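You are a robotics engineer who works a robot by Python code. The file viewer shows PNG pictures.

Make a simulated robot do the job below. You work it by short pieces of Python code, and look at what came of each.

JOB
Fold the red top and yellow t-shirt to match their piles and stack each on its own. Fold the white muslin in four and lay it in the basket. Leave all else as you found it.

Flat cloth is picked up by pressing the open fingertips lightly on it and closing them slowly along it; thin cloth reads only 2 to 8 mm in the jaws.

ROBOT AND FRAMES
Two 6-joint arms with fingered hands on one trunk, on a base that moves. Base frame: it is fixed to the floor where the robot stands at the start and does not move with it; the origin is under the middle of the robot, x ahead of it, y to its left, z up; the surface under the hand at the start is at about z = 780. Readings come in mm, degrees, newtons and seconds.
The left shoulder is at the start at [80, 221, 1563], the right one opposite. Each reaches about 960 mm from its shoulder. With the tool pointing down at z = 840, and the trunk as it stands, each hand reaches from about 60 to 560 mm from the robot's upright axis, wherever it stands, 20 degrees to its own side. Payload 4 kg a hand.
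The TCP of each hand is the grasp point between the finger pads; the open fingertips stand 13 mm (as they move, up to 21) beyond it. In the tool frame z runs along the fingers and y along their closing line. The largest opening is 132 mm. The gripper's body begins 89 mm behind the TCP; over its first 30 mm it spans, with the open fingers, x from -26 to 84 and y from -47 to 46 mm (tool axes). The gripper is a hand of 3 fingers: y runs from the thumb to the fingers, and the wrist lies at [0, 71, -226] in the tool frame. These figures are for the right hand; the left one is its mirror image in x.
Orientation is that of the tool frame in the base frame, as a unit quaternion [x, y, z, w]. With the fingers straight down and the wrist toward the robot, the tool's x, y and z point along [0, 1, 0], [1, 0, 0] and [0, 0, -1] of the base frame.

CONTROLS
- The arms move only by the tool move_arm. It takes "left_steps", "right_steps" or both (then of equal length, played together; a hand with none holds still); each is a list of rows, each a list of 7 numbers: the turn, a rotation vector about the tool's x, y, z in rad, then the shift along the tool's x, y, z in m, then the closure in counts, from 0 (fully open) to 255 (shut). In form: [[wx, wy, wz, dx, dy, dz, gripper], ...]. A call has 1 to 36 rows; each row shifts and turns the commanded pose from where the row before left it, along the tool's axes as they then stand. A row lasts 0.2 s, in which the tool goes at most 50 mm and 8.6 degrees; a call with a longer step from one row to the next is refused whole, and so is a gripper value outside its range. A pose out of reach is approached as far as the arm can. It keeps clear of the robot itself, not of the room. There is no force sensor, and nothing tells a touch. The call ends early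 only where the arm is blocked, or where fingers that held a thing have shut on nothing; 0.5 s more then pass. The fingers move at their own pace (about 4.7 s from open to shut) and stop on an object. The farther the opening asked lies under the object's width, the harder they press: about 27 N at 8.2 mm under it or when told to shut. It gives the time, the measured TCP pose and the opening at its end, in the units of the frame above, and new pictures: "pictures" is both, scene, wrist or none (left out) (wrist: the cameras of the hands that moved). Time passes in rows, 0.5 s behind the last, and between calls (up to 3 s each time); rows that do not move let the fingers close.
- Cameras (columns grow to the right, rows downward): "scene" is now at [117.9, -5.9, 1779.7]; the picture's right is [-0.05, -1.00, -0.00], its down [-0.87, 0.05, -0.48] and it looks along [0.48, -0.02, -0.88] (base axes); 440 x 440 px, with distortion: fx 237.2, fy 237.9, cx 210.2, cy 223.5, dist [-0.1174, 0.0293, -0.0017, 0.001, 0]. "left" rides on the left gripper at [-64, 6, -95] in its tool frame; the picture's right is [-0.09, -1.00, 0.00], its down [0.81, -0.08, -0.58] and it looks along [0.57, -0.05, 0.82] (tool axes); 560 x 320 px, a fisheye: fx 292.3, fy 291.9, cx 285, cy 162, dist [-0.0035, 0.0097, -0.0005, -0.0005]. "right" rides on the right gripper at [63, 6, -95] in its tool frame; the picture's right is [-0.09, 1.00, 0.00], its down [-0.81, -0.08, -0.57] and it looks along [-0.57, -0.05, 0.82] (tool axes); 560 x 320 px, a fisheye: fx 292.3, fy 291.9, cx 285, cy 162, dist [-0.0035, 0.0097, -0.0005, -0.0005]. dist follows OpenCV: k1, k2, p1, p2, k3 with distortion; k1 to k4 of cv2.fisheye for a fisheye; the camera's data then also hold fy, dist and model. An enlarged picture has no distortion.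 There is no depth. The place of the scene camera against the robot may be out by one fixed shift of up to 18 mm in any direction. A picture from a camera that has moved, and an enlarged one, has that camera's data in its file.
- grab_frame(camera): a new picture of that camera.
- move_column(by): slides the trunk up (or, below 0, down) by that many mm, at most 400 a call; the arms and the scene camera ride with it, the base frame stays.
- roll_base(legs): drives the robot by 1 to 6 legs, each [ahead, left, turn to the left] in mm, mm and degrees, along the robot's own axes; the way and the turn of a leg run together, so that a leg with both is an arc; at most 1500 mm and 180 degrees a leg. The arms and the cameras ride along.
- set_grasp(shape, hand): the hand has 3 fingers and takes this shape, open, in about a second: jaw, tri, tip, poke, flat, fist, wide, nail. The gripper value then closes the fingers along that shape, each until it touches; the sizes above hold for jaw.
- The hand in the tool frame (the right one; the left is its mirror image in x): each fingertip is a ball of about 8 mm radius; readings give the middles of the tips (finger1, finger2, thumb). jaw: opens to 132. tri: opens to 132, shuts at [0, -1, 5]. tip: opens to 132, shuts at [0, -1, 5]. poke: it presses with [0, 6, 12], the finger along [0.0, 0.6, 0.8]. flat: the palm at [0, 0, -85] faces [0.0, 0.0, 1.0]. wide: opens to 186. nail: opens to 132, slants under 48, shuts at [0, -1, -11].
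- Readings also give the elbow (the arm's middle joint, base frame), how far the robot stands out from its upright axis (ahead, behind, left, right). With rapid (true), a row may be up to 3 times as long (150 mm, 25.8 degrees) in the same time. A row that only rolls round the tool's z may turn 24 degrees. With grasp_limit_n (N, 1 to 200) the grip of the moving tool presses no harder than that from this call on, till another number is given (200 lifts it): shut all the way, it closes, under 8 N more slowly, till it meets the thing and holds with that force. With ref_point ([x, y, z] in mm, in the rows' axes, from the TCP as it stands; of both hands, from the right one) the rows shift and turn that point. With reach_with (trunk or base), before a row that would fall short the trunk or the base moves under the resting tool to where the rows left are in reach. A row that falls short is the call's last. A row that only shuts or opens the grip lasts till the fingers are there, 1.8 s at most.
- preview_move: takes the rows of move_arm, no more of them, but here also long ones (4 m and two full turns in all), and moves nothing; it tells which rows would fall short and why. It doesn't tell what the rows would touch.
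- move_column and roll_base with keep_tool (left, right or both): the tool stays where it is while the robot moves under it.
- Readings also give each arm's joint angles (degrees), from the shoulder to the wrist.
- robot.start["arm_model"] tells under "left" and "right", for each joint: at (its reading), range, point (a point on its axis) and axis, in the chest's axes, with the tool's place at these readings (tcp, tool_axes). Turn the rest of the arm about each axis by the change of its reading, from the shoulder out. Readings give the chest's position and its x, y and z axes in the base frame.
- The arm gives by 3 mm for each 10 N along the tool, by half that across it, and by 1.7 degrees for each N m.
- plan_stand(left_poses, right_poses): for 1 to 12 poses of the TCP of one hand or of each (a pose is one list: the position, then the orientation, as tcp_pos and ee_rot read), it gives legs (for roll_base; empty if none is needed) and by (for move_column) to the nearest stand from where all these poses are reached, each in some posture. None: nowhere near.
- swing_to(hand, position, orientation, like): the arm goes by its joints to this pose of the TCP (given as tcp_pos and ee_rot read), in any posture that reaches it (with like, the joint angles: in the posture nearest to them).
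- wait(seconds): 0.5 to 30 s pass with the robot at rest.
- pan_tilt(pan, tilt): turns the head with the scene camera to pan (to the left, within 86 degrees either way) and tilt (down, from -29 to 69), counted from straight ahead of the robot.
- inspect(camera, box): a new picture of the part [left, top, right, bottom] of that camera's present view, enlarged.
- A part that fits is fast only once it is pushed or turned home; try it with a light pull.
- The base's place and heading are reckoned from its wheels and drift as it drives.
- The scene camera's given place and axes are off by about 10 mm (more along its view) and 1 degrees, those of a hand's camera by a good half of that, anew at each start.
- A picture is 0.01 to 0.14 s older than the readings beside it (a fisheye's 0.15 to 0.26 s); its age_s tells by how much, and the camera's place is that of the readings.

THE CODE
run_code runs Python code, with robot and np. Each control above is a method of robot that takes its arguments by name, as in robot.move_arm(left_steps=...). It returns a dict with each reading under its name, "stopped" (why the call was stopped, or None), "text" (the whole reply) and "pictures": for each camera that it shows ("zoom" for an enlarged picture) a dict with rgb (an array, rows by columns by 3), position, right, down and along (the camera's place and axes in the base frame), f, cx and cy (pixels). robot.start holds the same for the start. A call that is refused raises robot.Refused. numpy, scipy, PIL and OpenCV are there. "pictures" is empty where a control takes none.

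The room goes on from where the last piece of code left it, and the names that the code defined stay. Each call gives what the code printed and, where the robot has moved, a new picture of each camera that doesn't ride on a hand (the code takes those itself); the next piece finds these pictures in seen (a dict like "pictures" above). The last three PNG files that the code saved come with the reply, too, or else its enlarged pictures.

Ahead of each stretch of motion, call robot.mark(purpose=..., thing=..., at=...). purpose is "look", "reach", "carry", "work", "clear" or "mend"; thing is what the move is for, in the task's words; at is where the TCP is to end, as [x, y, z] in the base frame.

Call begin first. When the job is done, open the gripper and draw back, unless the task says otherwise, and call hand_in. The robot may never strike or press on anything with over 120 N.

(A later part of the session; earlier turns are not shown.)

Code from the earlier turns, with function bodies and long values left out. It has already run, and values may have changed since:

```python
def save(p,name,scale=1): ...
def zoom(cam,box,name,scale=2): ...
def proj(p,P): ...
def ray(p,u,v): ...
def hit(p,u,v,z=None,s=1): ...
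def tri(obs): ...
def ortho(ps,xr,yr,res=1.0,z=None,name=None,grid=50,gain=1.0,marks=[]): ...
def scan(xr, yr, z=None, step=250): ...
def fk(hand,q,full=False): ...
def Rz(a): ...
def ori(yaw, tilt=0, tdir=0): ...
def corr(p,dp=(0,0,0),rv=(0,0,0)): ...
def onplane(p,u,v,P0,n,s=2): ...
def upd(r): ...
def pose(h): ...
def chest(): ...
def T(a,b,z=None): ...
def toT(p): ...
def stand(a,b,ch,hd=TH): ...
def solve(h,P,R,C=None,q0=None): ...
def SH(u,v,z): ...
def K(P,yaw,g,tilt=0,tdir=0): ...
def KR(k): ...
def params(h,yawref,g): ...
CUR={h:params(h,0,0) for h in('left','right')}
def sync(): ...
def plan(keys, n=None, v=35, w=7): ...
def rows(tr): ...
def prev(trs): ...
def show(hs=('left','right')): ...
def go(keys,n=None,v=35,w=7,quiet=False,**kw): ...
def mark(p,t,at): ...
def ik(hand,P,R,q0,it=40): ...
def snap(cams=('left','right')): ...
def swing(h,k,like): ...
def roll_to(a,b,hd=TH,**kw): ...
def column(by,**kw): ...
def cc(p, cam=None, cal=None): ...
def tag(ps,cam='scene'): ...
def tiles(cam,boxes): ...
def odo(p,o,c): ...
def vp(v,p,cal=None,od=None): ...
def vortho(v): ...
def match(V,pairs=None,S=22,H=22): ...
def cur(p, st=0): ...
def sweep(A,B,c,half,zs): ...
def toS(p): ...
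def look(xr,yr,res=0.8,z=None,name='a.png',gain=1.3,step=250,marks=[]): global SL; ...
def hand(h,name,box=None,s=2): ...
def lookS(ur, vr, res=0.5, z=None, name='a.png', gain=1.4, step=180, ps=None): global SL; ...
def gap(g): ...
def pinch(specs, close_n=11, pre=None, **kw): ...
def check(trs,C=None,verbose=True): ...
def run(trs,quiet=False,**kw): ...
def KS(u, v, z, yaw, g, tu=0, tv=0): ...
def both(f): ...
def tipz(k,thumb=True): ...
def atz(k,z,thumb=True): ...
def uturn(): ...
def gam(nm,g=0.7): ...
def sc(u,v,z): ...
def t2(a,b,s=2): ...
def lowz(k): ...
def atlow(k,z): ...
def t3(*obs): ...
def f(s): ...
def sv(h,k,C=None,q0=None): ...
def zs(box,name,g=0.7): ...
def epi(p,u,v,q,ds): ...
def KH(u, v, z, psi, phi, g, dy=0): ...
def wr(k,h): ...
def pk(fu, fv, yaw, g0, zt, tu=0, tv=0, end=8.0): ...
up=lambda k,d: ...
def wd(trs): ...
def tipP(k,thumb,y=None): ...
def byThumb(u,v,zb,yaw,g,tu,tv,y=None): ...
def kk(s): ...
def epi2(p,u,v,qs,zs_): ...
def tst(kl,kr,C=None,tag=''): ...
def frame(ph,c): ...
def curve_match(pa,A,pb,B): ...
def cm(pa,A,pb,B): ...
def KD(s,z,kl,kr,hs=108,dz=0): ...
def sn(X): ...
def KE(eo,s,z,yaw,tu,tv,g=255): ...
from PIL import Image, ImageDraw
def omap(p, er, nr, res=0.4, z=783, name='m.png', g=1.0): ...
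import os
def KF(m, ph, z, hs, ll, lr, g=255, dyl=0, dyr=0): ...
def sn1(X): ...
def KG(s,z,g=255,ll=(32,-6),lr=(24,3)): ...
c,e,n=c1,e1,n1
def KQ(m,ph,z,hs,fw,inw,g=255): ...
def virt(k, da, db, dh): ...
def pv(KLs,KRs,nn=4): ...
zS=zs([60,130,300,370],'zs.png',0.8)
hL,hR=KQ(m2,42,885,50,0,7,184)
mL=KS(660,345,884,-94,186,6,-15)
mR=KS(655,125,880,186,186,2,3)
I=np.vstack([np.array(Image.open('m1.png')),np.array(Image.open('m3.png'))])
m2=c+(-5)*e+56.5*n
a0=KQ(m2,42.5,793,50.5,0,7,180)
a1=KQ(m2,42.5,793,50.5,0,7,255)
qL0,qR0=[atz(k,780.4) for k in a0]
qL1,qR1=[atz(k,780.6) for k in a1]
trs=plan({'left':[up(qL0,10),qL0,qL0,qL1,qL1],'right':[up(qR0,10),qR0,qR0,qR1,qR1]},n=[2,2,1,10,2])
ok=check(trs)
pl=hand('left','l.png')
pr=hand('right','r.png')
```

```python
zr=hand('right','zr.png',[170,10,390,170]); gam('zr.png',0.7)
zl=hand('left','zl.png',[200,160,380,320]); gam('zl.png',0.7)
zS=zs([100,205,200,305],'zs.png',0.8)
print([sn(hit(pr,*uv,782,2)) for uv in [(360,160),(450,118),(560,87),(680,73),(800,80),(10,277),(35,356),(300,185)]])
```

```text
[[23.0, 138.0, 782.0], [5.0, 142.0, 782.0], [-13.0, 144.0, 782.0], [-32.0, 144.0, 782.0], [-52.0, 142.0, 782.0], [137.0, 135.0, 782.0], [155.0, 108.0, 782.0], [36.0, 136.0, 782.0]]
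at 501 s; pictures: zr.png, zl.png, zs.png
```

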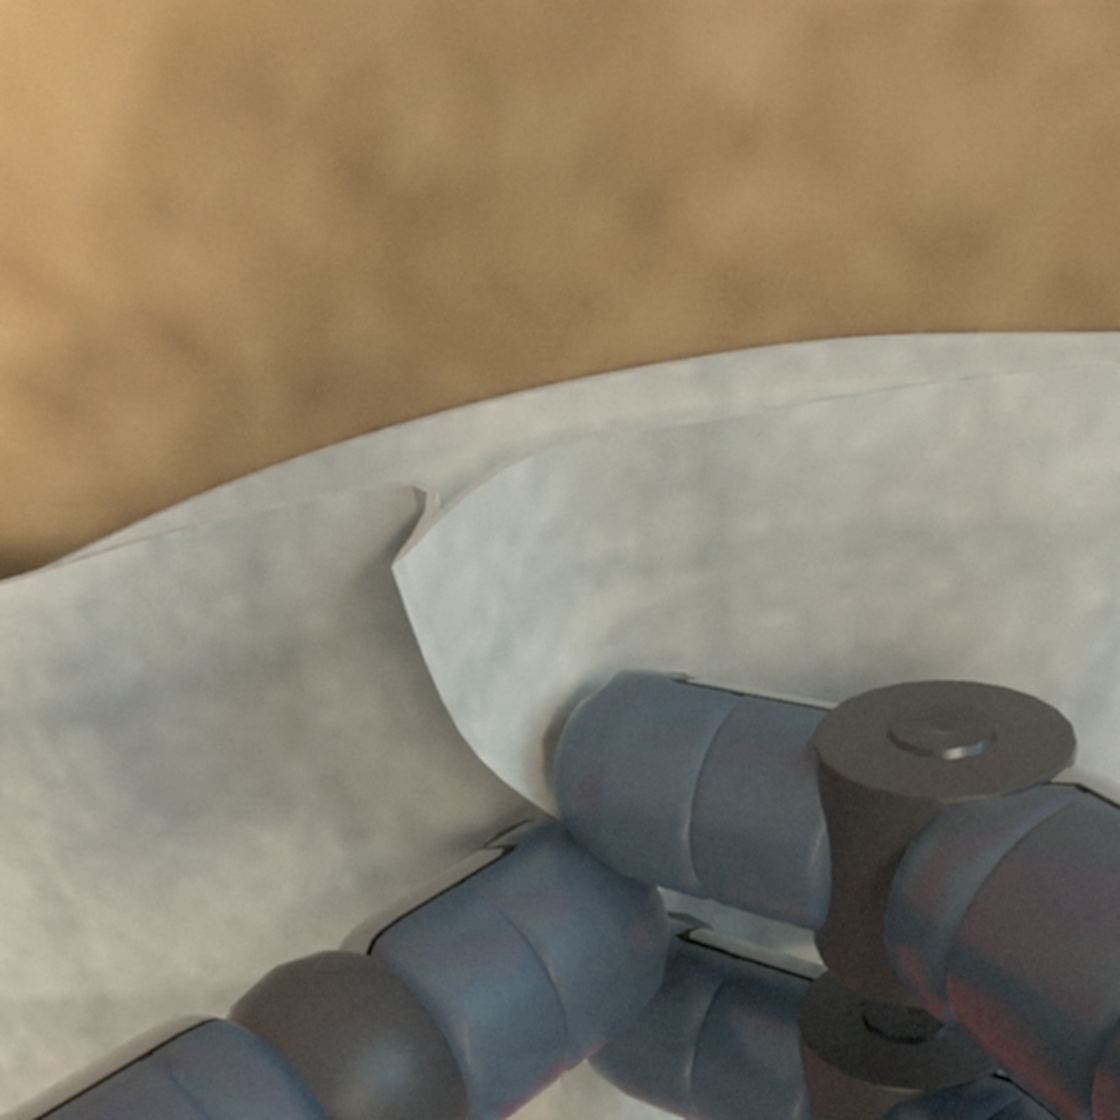

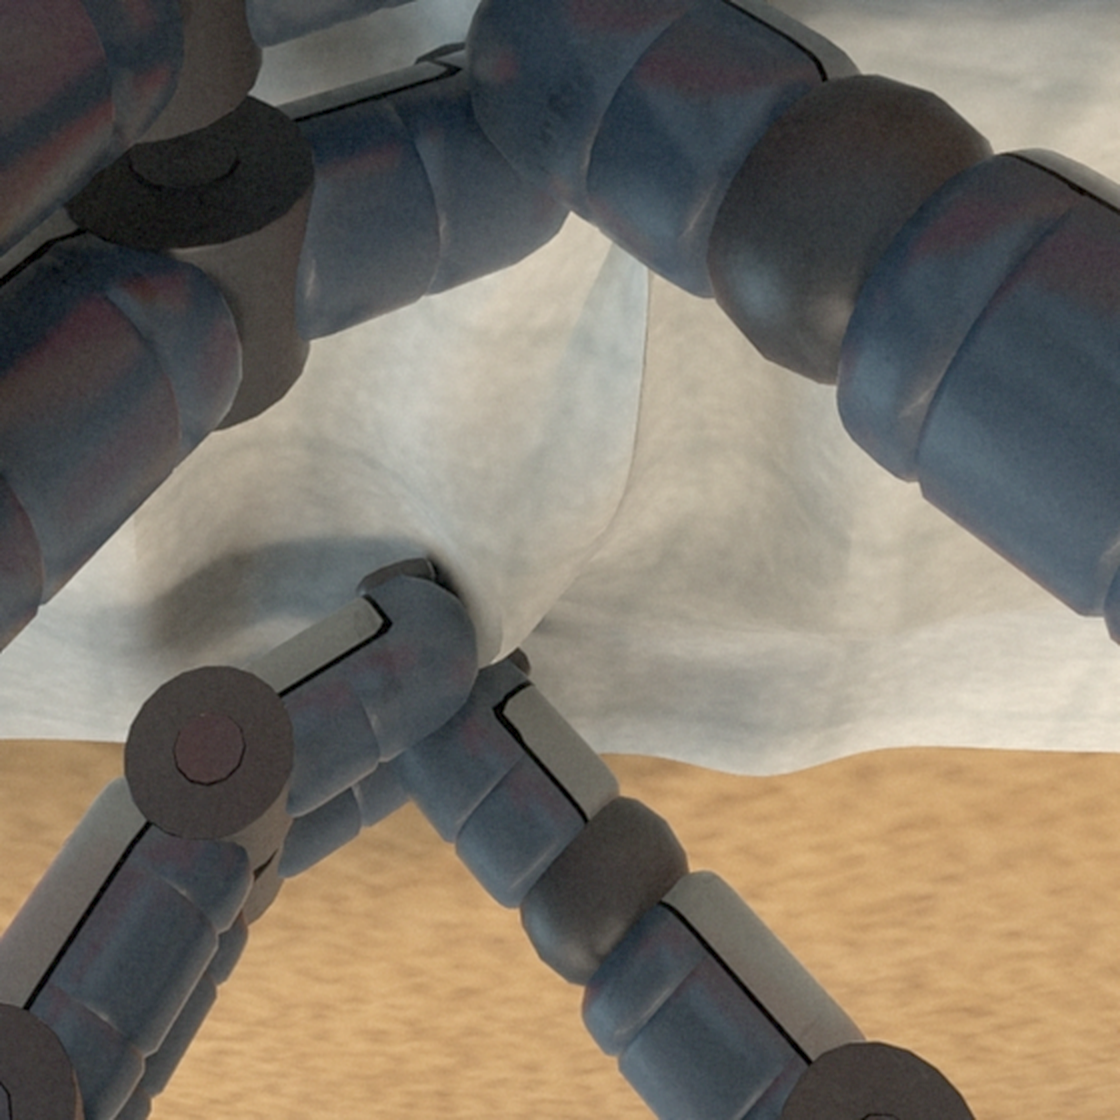

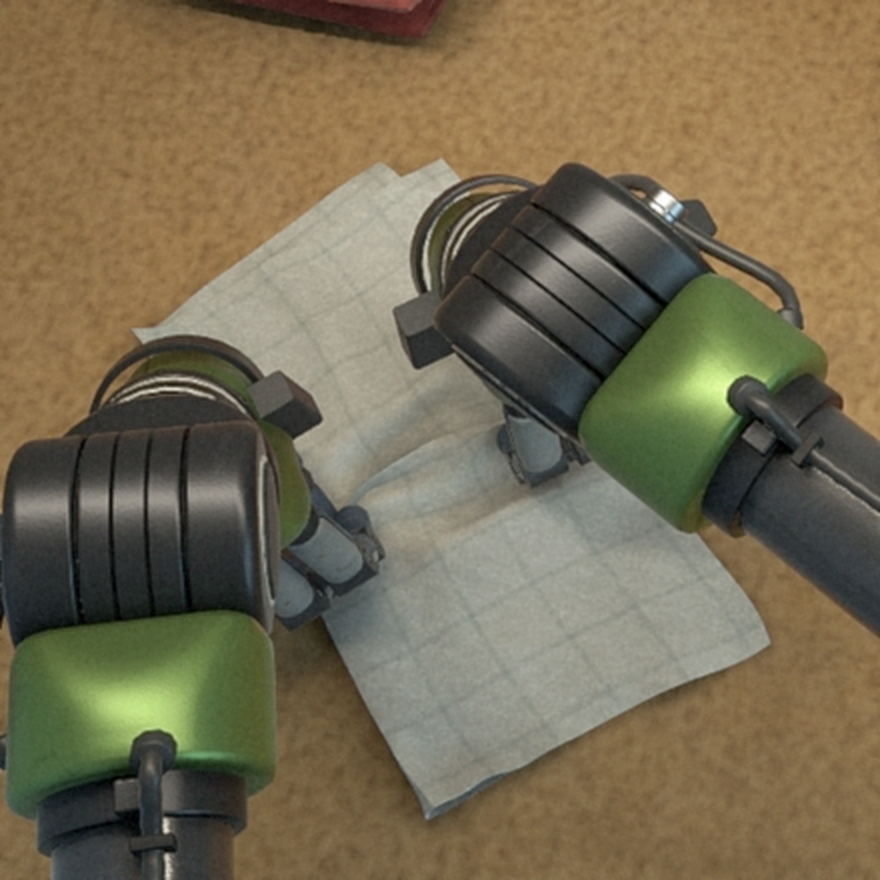

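```python
def KRq(nn,z,g,inw=7,eo=None):
    eo=-7-(nn-107)*0.04 if eo is None else eo
    _,e2,n2=frame(42.5,(0,0)); return KS(*(c+eo*e+nn*n),z,222.5,g,*(inw*e2))
k1=KRq(103,797,255,8.5); k2=KRq(91,797,255,12)
trs=plan({'right':[k1,k2]},n=[1,3]); print(check(trs),wd(trs))
mark('mend','white muslin',k2); run(trs)
pr=hand('right','r.png'); zl=hand('left','zl.png',[210,70,390,190]); gam('zl.png',0.6)
omap(pr,(-100,100),(60,180),res=0.2,z=783,name='m1.png',g=0.8)
```

```text
right 4 rows; min [ -49.   10.   81.   -9.  -52. -155.] max [ -48.   10.   82.   -4.  -50. -155.] maxstep 2.0 bad []
True [156. 158. 159. 159. 160.]
right pos [657.4, 159.3, 797.1] cmd [657.9 159.8 797.  215.1  -6.9   9.8 255. ] w 6.5 tips [[11.5, 6.3, 2.7], [-12.7, 5.8, 2.5], [0.1, -3.0, -0.8]] q [-48.8, 9.2, 0.0, 82.5, -4.9, -50.3, -154.2]
base [272.3, -68.0, 6.2] chest [270.5, -68.4, 1409.9] t 502.7
at 503 s; pictures: scene, r.png, zl.png, m1.png
```

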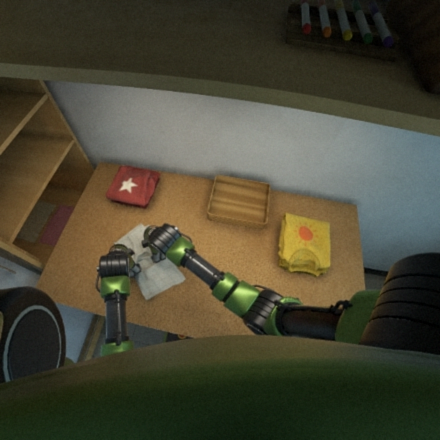

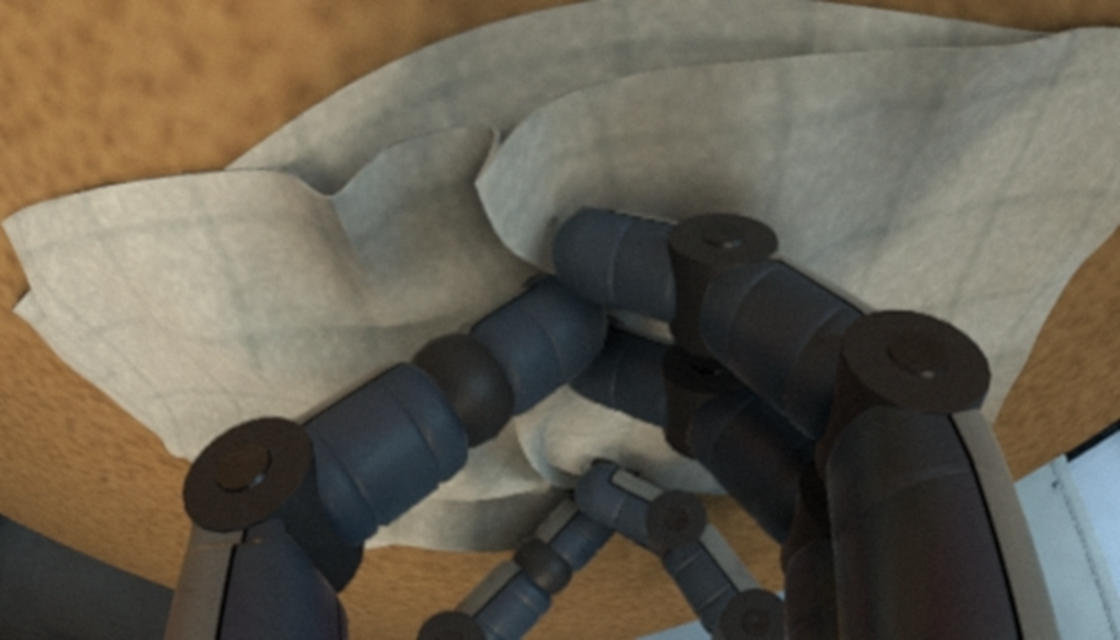

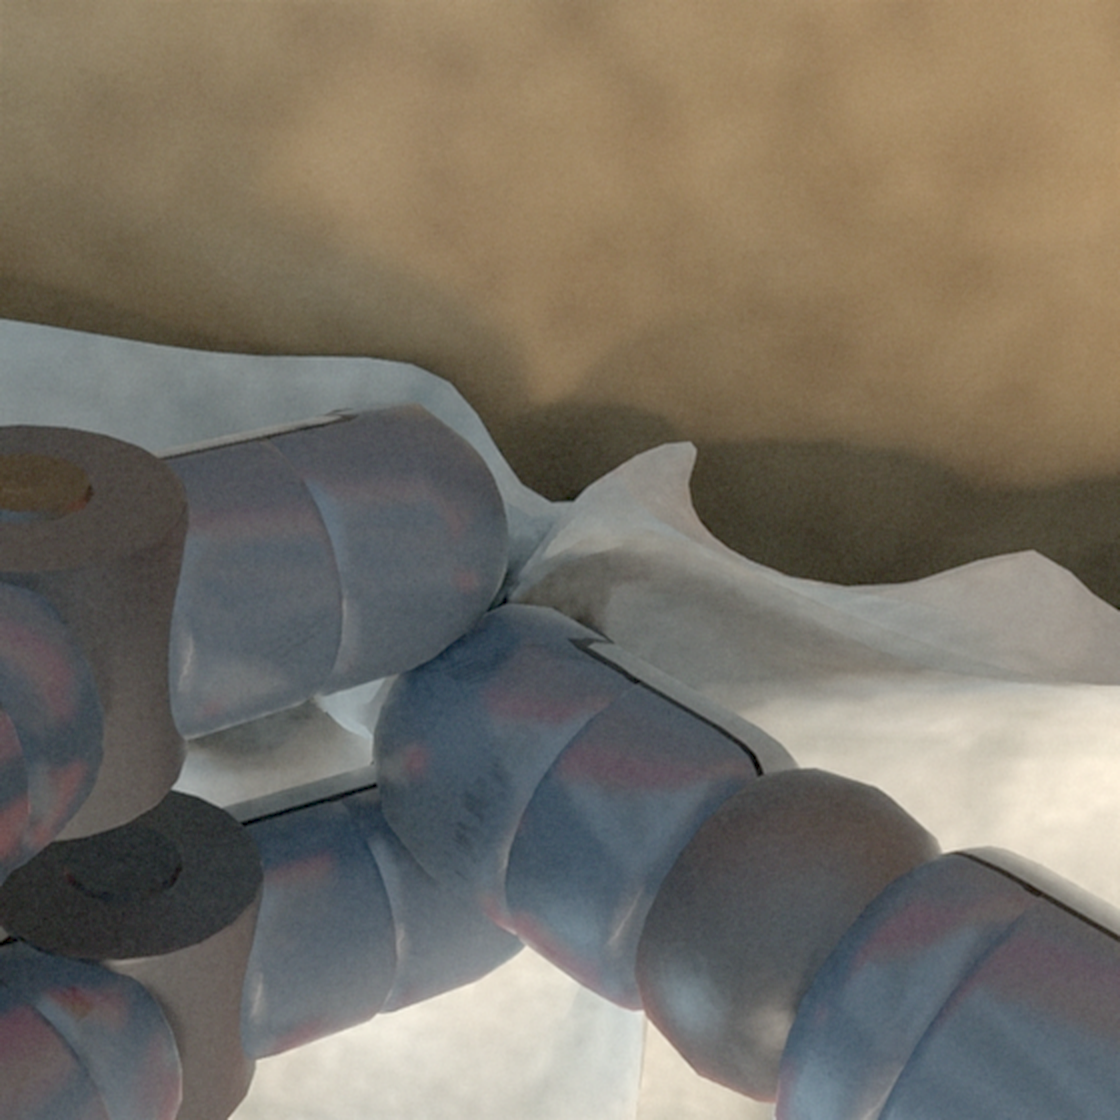

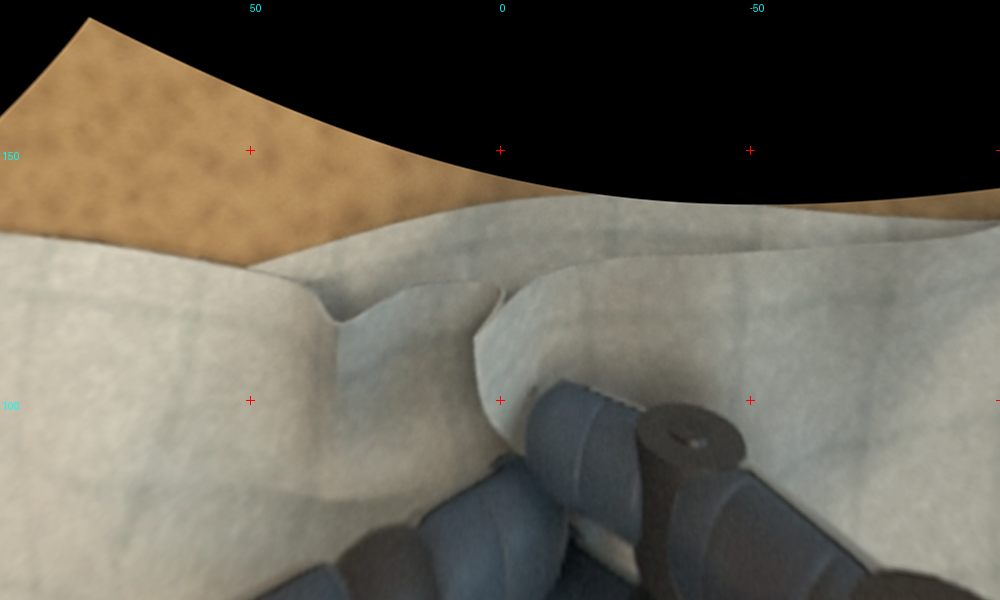

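```python
k3=KRq(87,799,255,13); k4=KRq(87,803,190,13); k5=KRq(104,816,186,9); k6=KRq(126,808,186,4,eo=-1)
trs=plan({'right':[k3,k4,k5,k6]},n=[1,6,2,3]); print(check(trs),wd(trs))
mark('mend','white muslin',k6); run(trs)
pr=hand('right','r.png'); zr=hand('right','zr.png',[180,40,400,230]); gam('zr.png',0.7)
omap(pr,(-100,100),(60,180),res=0.2,z=783,name='m1.png',g=0.8)
```

```text
right 12 rows; min [ -48.    9.   82.  -11.  -55. -157.] max [ -48.   10.   86.   -3.  -50. -155.] maxstep 2.0 bad []
True [160. 159. 159. 159. 159. 159. 159. 160. 161. 162. 163. 164. 164.]
right pos [683.0, 134.6, 807.8] cmd [683.5 135.3 808.  215.1  -2.3   3.3 186. ] w 32.9 tips [[12.1, 25.5, 5.3], [-11.9, 24.8, 4.8], [0.4, -26.1, 3.6]] q [-48.1, 9.7, 0.0, 84.3, -11.1, -55.0, -156.4]
base [272.3, -68.0, 6.2] chest [270.5, -68.4, 1409.9] t 506.4
at 506 s; pictures: scene, r.png, zr.png, m1.png
```

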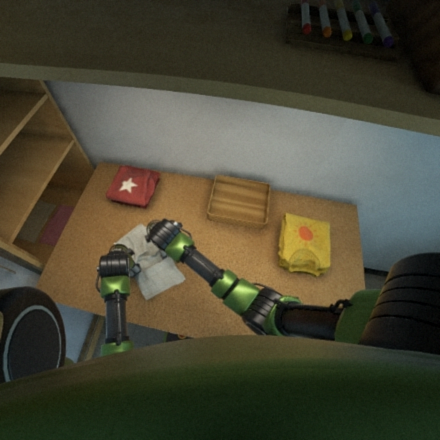

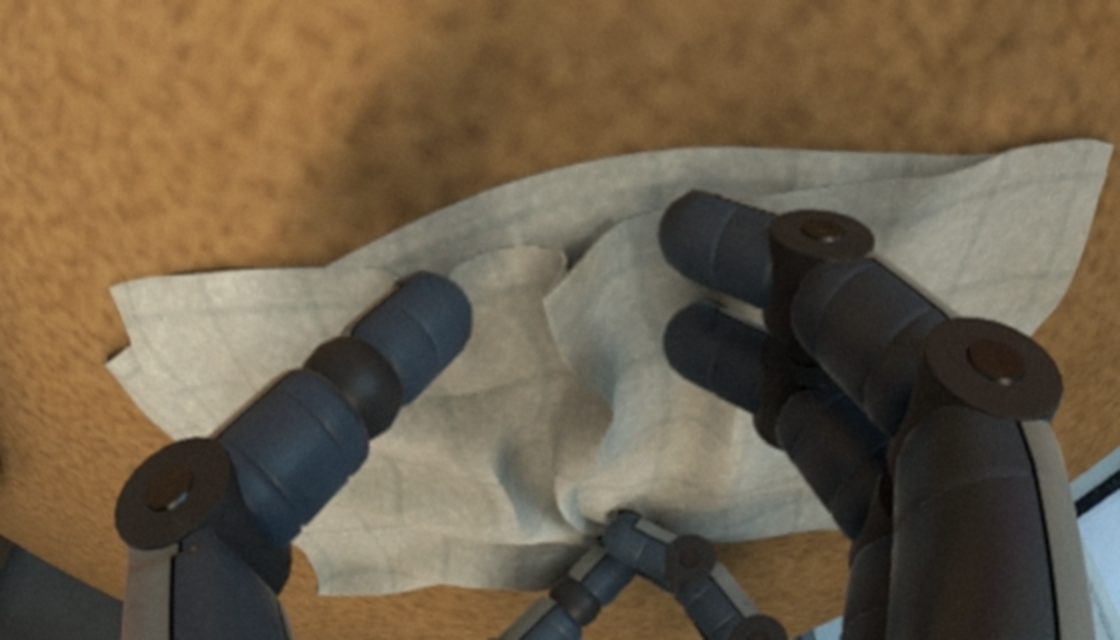

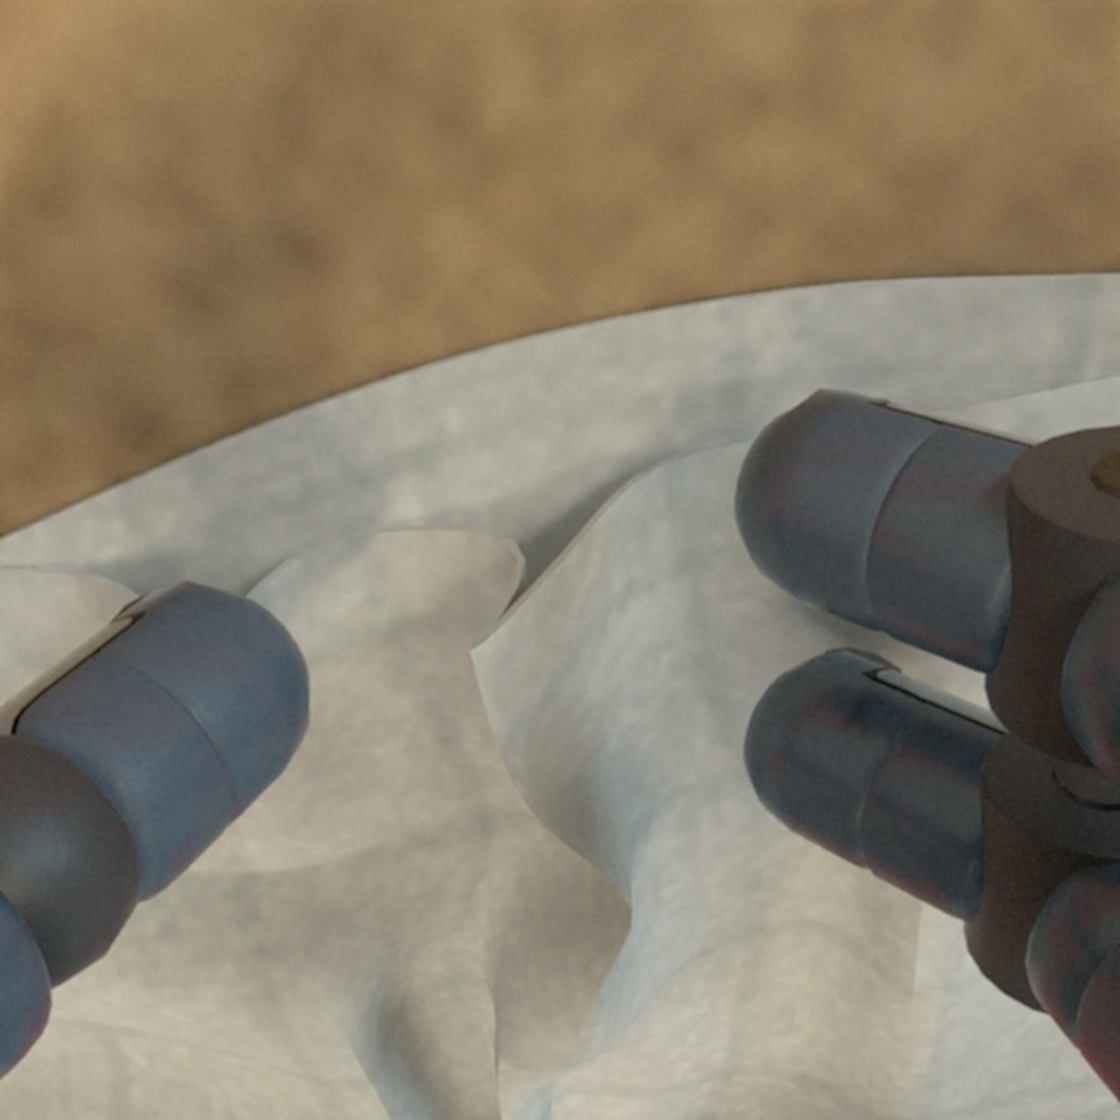

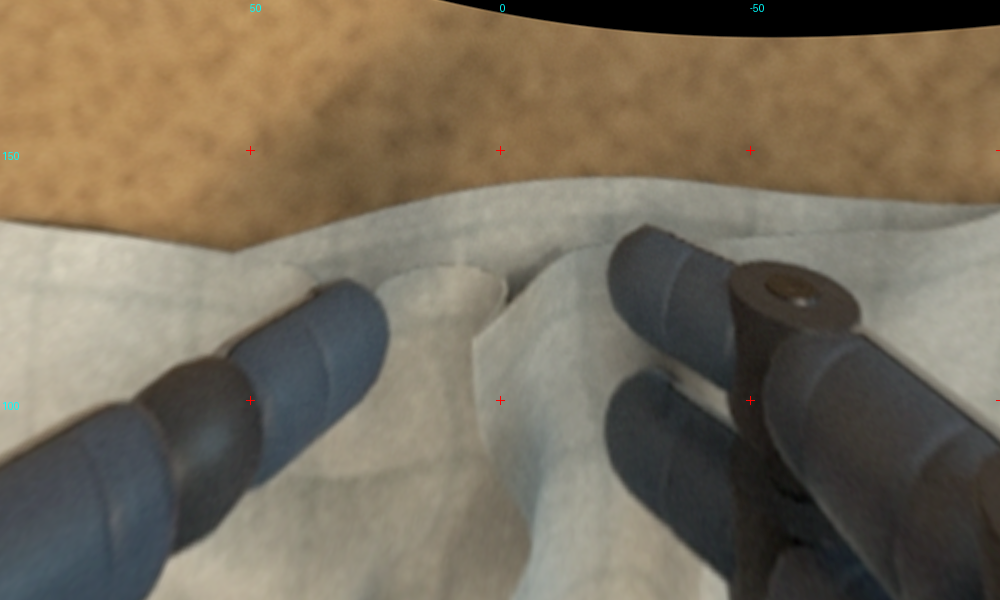

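```python
q0=atz(KRq(128.5,793,188,3,eo=-1),779.9); q1=atz(KRq(128.5,793,255,3,eo=-1),780.1)
trs=plan({'right':[up(q0,6),q0,q0,q1,q1]},n=[1,1,1,10,2]); print(check(trs))
mark('mend','white muslin',q1); run(trs)
pr=hand('right','r.png'); zr=hand('right','zr.png',[180,40,400,230]); gam('zr.png',0.7)
```

```text
right 15 rows; min [ -48.   10.   80.  -12.  -55. -157.] max [ -48.   11.   83.  -11.  -53. -156.] maxstep 2.0 bad []
True
right pos [684.8, 132.5, 792.1] cmd [685.  133.3 792.3 215.1  -1.7   2.5 255. ] w 6.5 tips [[12.3, 1.9, 1.2], [-11.9, 7.3, 3.2], [0.0, -2.6, -0.5]] q [-48.2, 10.1, 0.0, 81.2, -12.5, -52.9, -155.7]
base [272.3, -68.0, 6.2] chest [270.4, -68.4, 1409.9] t 510.0
at 510 s; pictures: scene, r.png, zr.png
```

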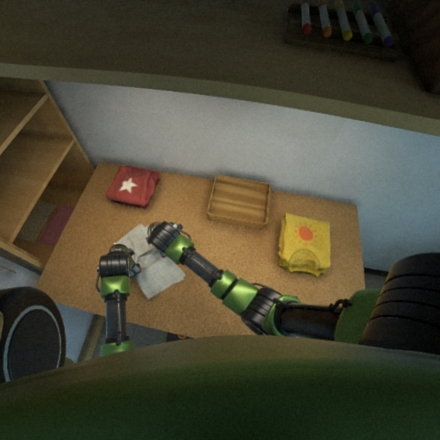

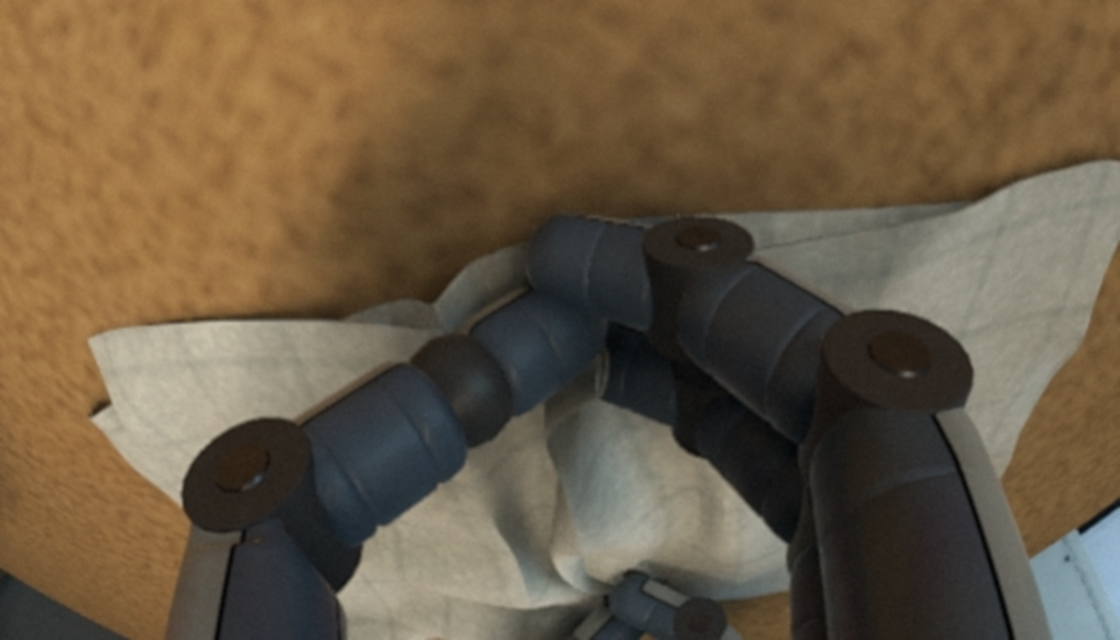

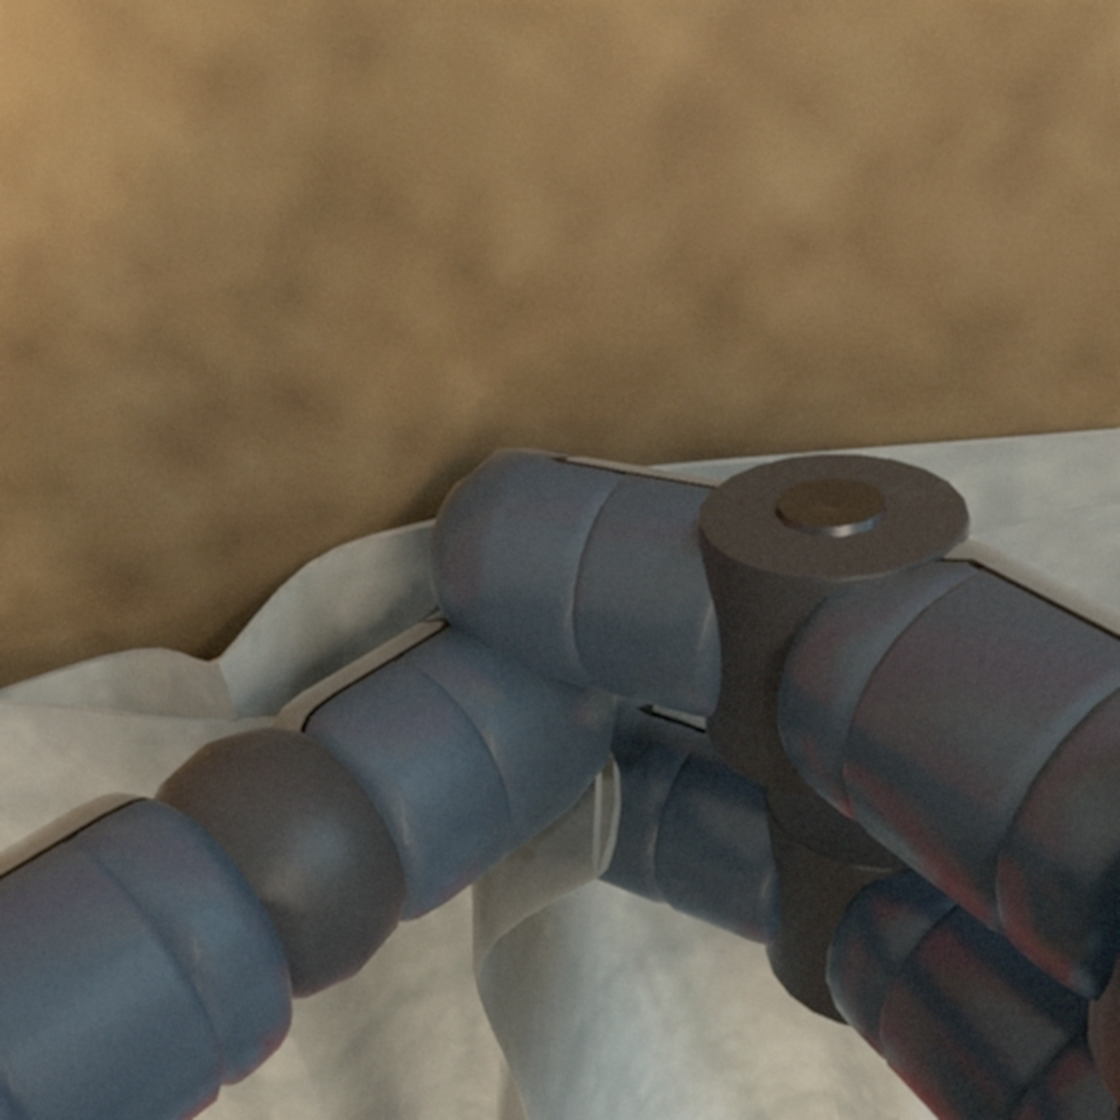

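```python
trs=plan({'left':[up(CUR['left'],22)],'right':[up(CUR['right'],25)]},n=[3])
mark('work','white muslin',trs['right'][-1]); run(trs)
pr=hand('right','r.png'); pl=hand('left','l.png'); zr=hand('right','zr.png',[180,40,400,230]); gam('zr.png',0.7)
```

```text
left pos [608.7, 229.2, 814.0] cmd [ 608.9  229.2  814.8 -144.9    4.    -5.7  255. ] w 2.9 tips [[-11.6, 7.6, 4.0], [12.5, 2.5, 2.7], [0.1, -0.1, -1.0]] q [7.6, -26.0, 0.0, 119.3, -10.9, -54.0, -152.7]
right pos [684.6, 132.9, 816.2] cmd [685.  133.3 817.3 215.1  -1.7   2.5 255. ] w 6.5 tips [[12.3, 1.9, 1.2], [-11.9, 7.3, 3.2], [0.0, -2.6, -0.5]] q [-48.3, 9.9, 0.0, 85.7, -11.9, -56.9, -156.7]
base [272.3, -68.0, 6.2] chest [271.2, -67.7, 1409.9] t 511.1
at 511 s; pictures: scene, r.png, l.png, zr.png
```

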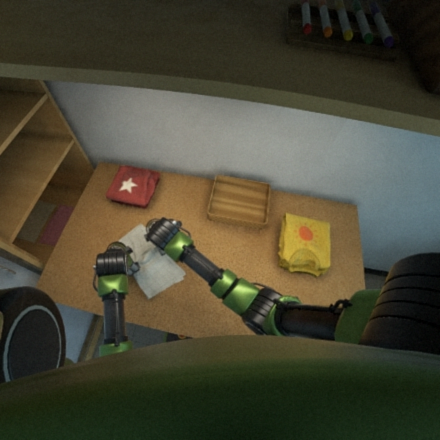

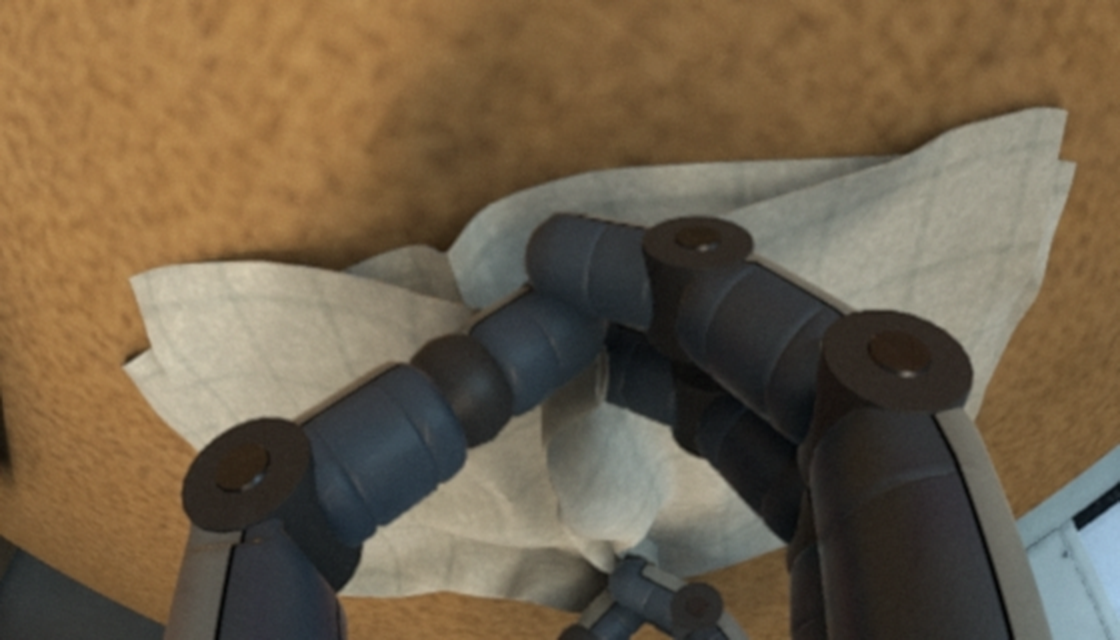

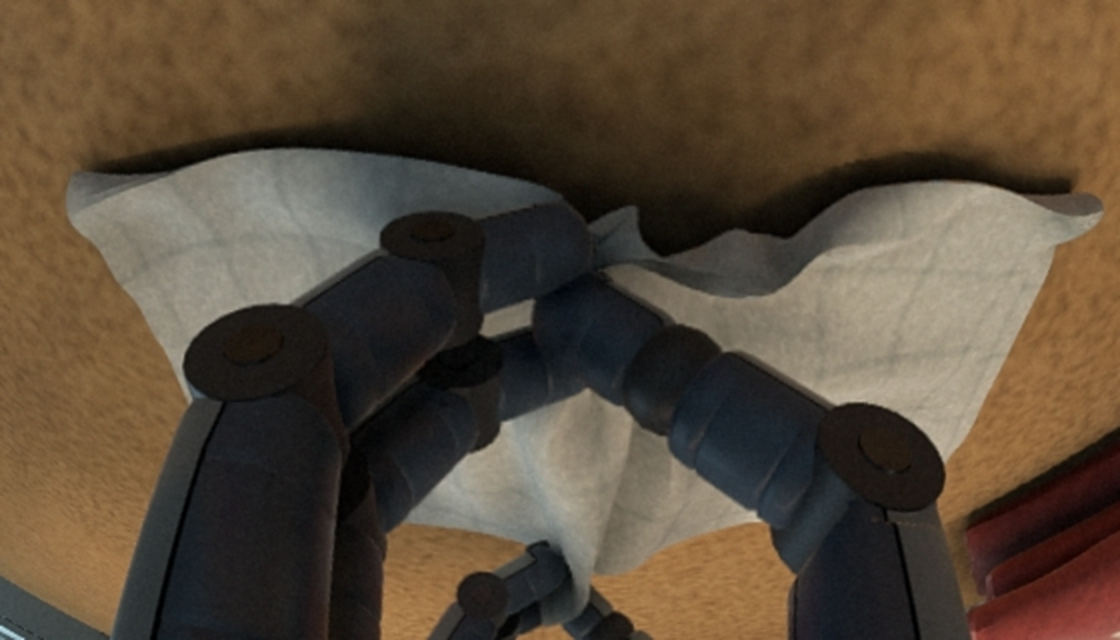

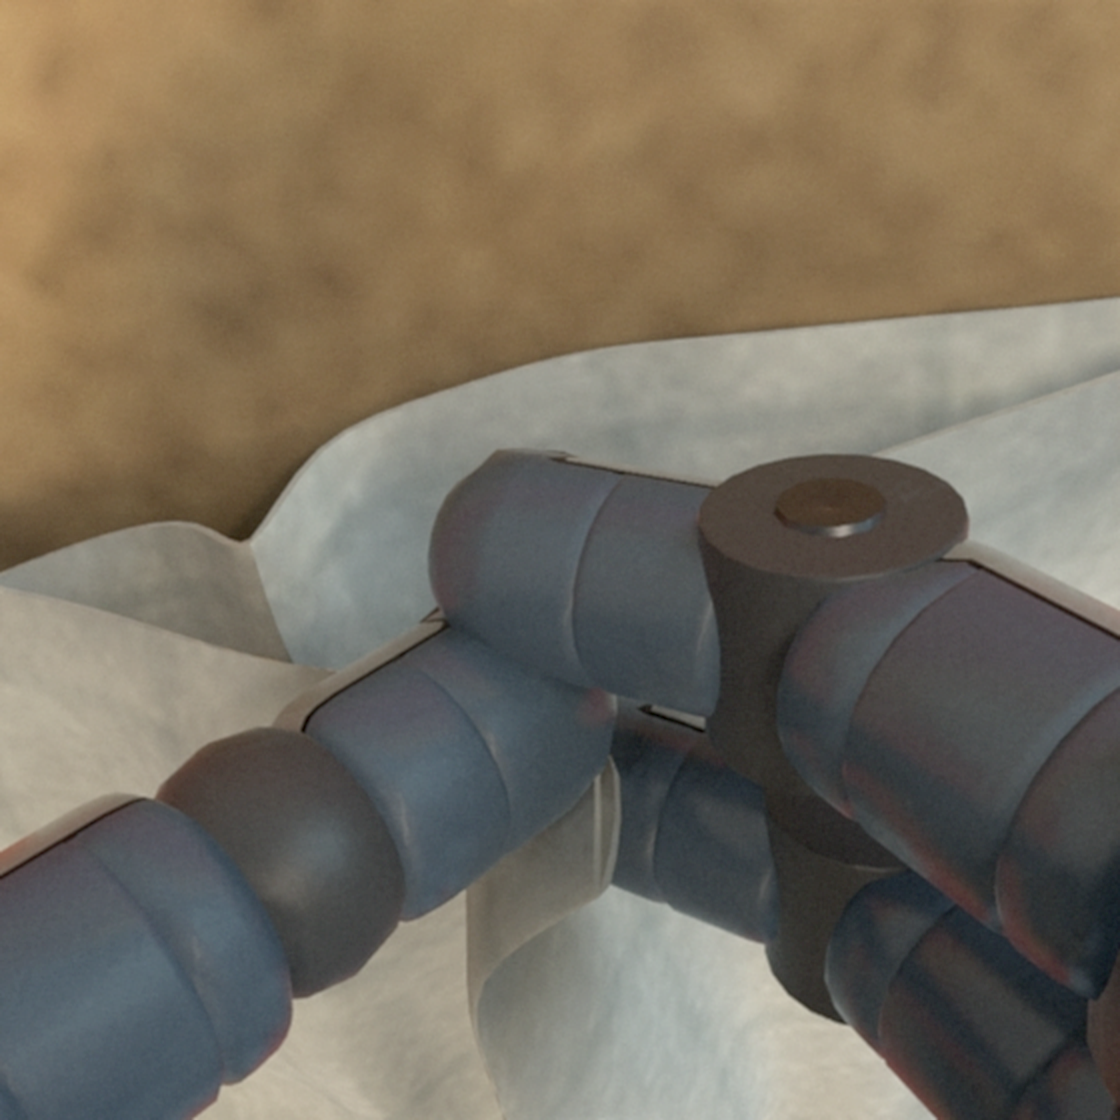

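```python
L0=up(CUR['left'],-19)
k2=KRq(112,818,255,7,eo=-3); k3=KRq(96,804,255,12,eo=-5); k4=KRq(95,805,196,12,eo=-5); k5=KRq(108,820,184,8,eo=-1); k6=KRq(122,809,180,3,eo=5)
trs=plan({'left':[up(L0,8),L0,L0,L0,L0],'right':[k2,k3,k4,k5,k6]},n=[2,2,6,2,3]); print(check(trs),wd(trs))
mark('mend','white muslin',k6); run(trs)
pr=hand('right','r.png'); zr=hand('right','zr.png',[180,40,400,230]); gam('zr.png',0.7)
omap(pr,(-100,100),(60,180),res=0.2,z=783,name='m1.png',g=0.8)
```

```text
left 15 rows; min [   7.  -25.  116.  -11.  -54. -153.] max [   7.  -25.  119.  -11.  -51. -152.] maxstep 1.0 bad []
right 15 rows; min [ -48.    9.   82.  -12.  -57. -157.] max [ -48.   12.   85.   -4.  -51. -156.] maxstep 3.0 bad []
True [162. 161. 162. 163. 165. 164. 164. 164. 164. 164. 164. 163. 163. 160. 158. 156.]
left pos [609.5, 229.1, 797.7] cmd [ 608.9  229.2  795.8 -144.9    4.    -5.7  255. ] w 1.5 tips [[-11.6, 7.6, 4.0], [12.5, 2.5, 2.7], [0.1, -0.1, -1.0]] q [7.6, -25.7, 0.0, 116.4, -11.3, -51.2, -152.0]
right pos [686.0, 141.7, 808.3] cmd [685.8 142.1 809.  215.1  -1.7   2.5 180. ] w 37.2 tips [[11.7, 27.3, 4.8], [-11.2, 26.6, 5.2], [0.1, -29.4, 5.1]] q [-48.7, 11.3, 0.0, 82.5, -12.2, -55.4, -155.8]
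base [272.3, -68.0, 6.2] chest [270.8, -67.8, 1409.9] t 515.7
at 516 s; pictures: scene, r.png, zr.png, m1.png
```

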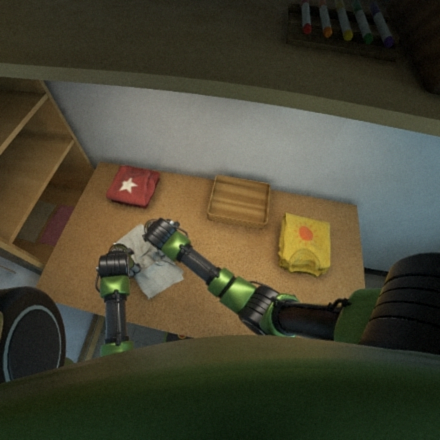

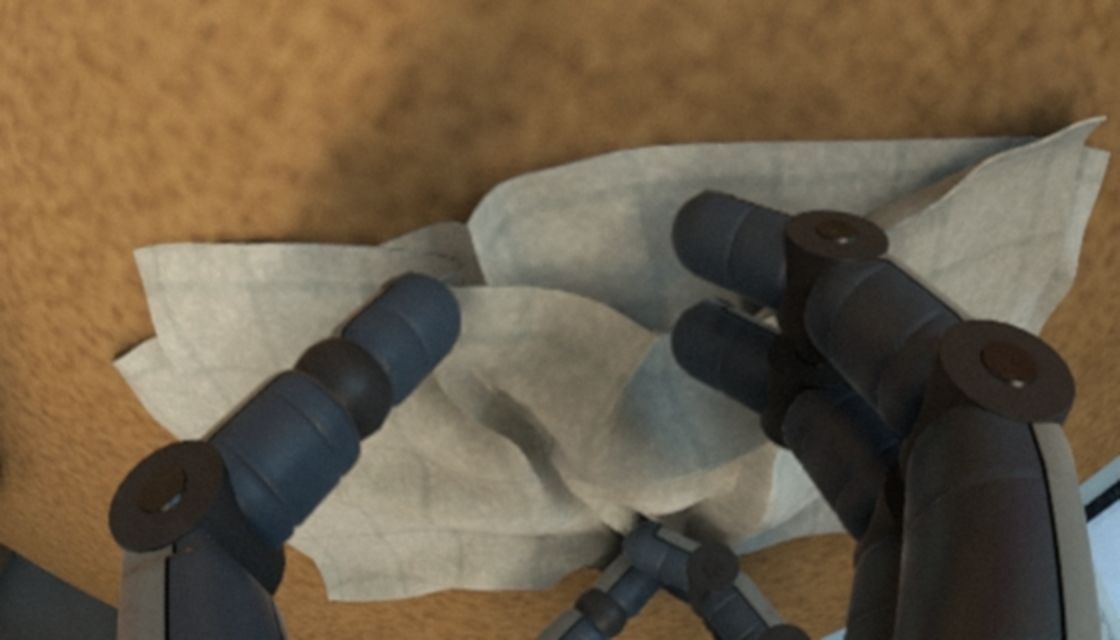

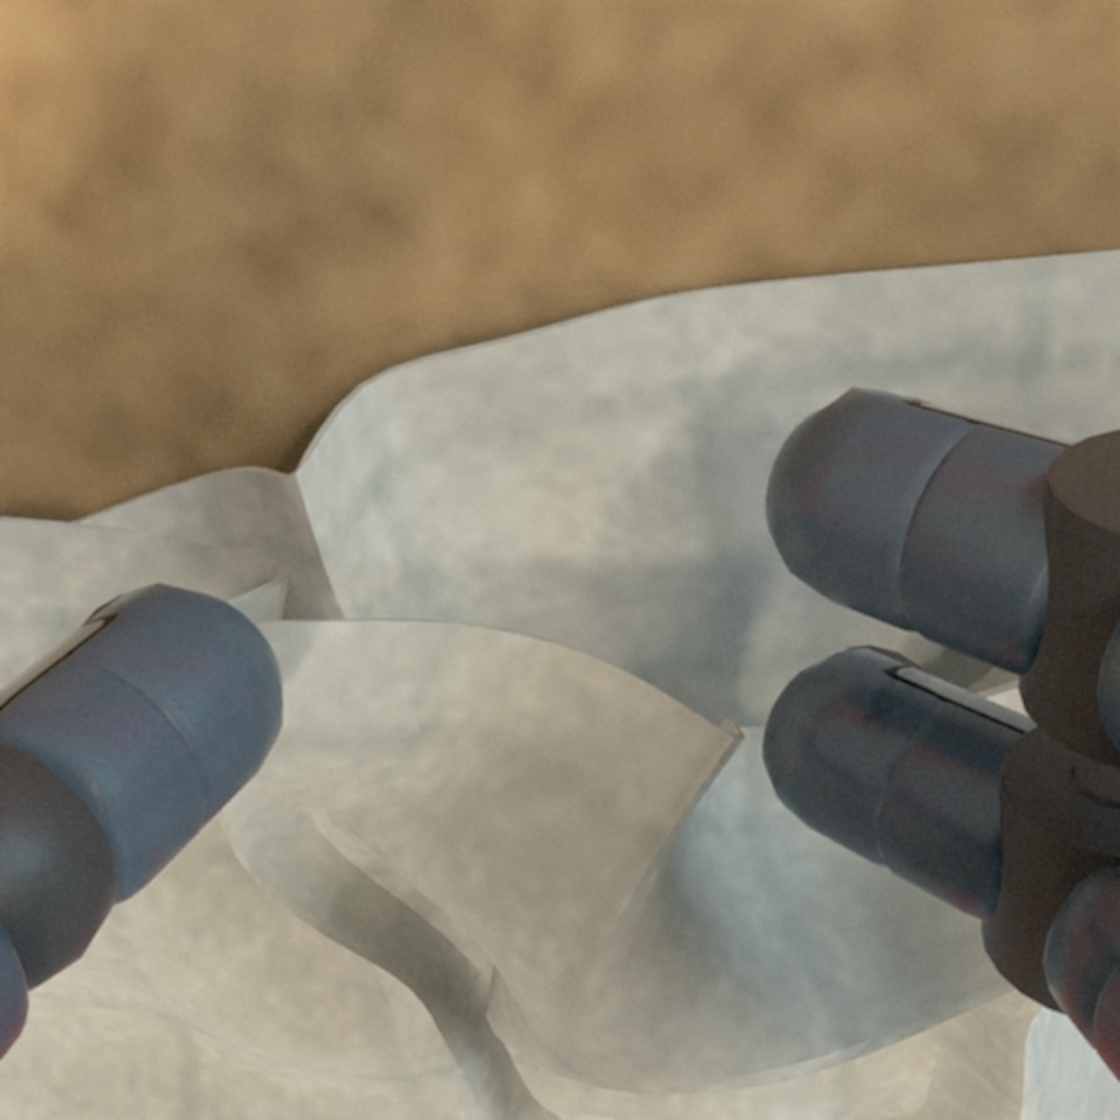

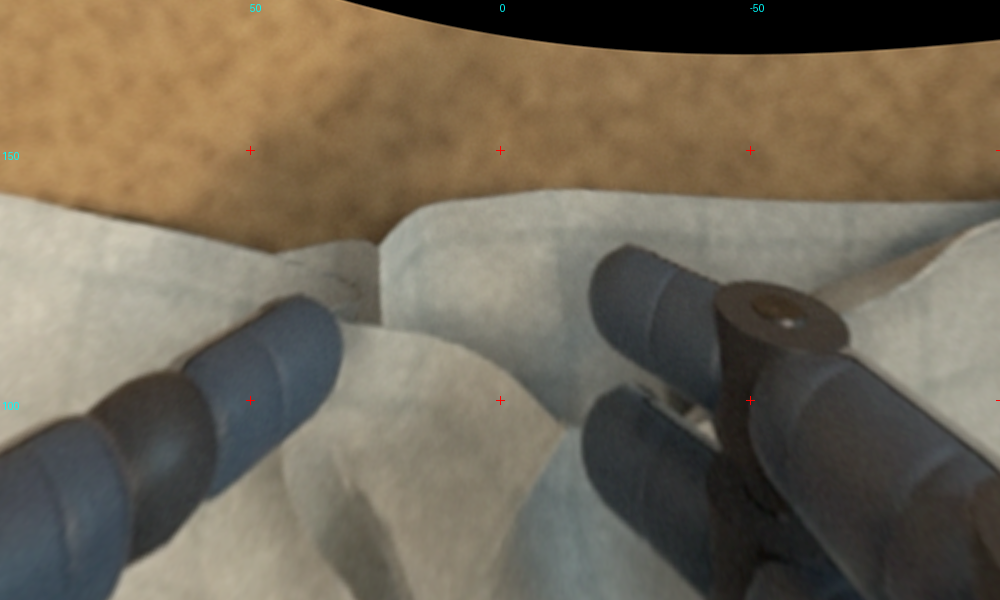

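```python
_,e2,n2=frame(42.5,(0,0))
def KR2(g,z=793): return KS(*(c-4.5*e+123.5*n),z,217,g,*(1.5*e2))
q0=atz(KR2(198),779.5); q1=atz(KR2(255),779.8)
L1=CUR['left'].copy(); L1[4:6]*=11/7; L1[2]+=1
trs=plan({'left':[L1]*5,'right':[up(q0,9),q0,q0,q1,q1]},n=[3,2,1,9,2]); print(check(trs),wd(trs))
mark('mend','white muslin',q1); run(trs)
pr=hand('right','r.png'); zr=hand('right','zr.png',[180,40,400,230]); gam('zr.png',0.7)
```

```text
left 17 rows; min [   7.  -26.  116.  -11.  -51. -156.] max [  11.  -25.  116.   -5.  -49. -152.] maxstep 3.0 bad []
right 17 rows; min [ -50.   11.   80.  -19.  -57. -156.] max [ -48.   12.   82.  -12.  -55. -147.] maxstep 4.0 bad []
True [156. 157. 159. 160. 160. 160. 160. 160. 160. 160. 160. 160. 160. 160. 160. 160. 160. 160.]
left pos [608.6, 228.9, 797.5] cmd [ 608.9  229.2  796.8 -144.9    6.3   -9.   255. ] w 1.5 tips [[-11.6, 7.6, 4.0], [12.5, 2.5, 2.7], [0.1, -0.1, -1.0]] q [11.6, -26.4, 0.0, 116.4, -4.4, -48.8, -156.9]
right pos [678.8, 135.1, 793.5] cmd [679.2 135.1 792.  209.6  -0.9   1.2 255. ] w 5.1 tips [[12.0, 8.2, 3.3], [-12.1, 3.4, 2.4], [-0.5, -1.1, -2.3]] q [-50.6, 10.5, 0.0, 81.0, -19.4, -55.6, -146.6]
base [272.3, -68.0, 6.2] chest [270.2, -68.2, 1409.9] t 519.8
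at 520 s; pictures: scene, r.png, zr.png
```

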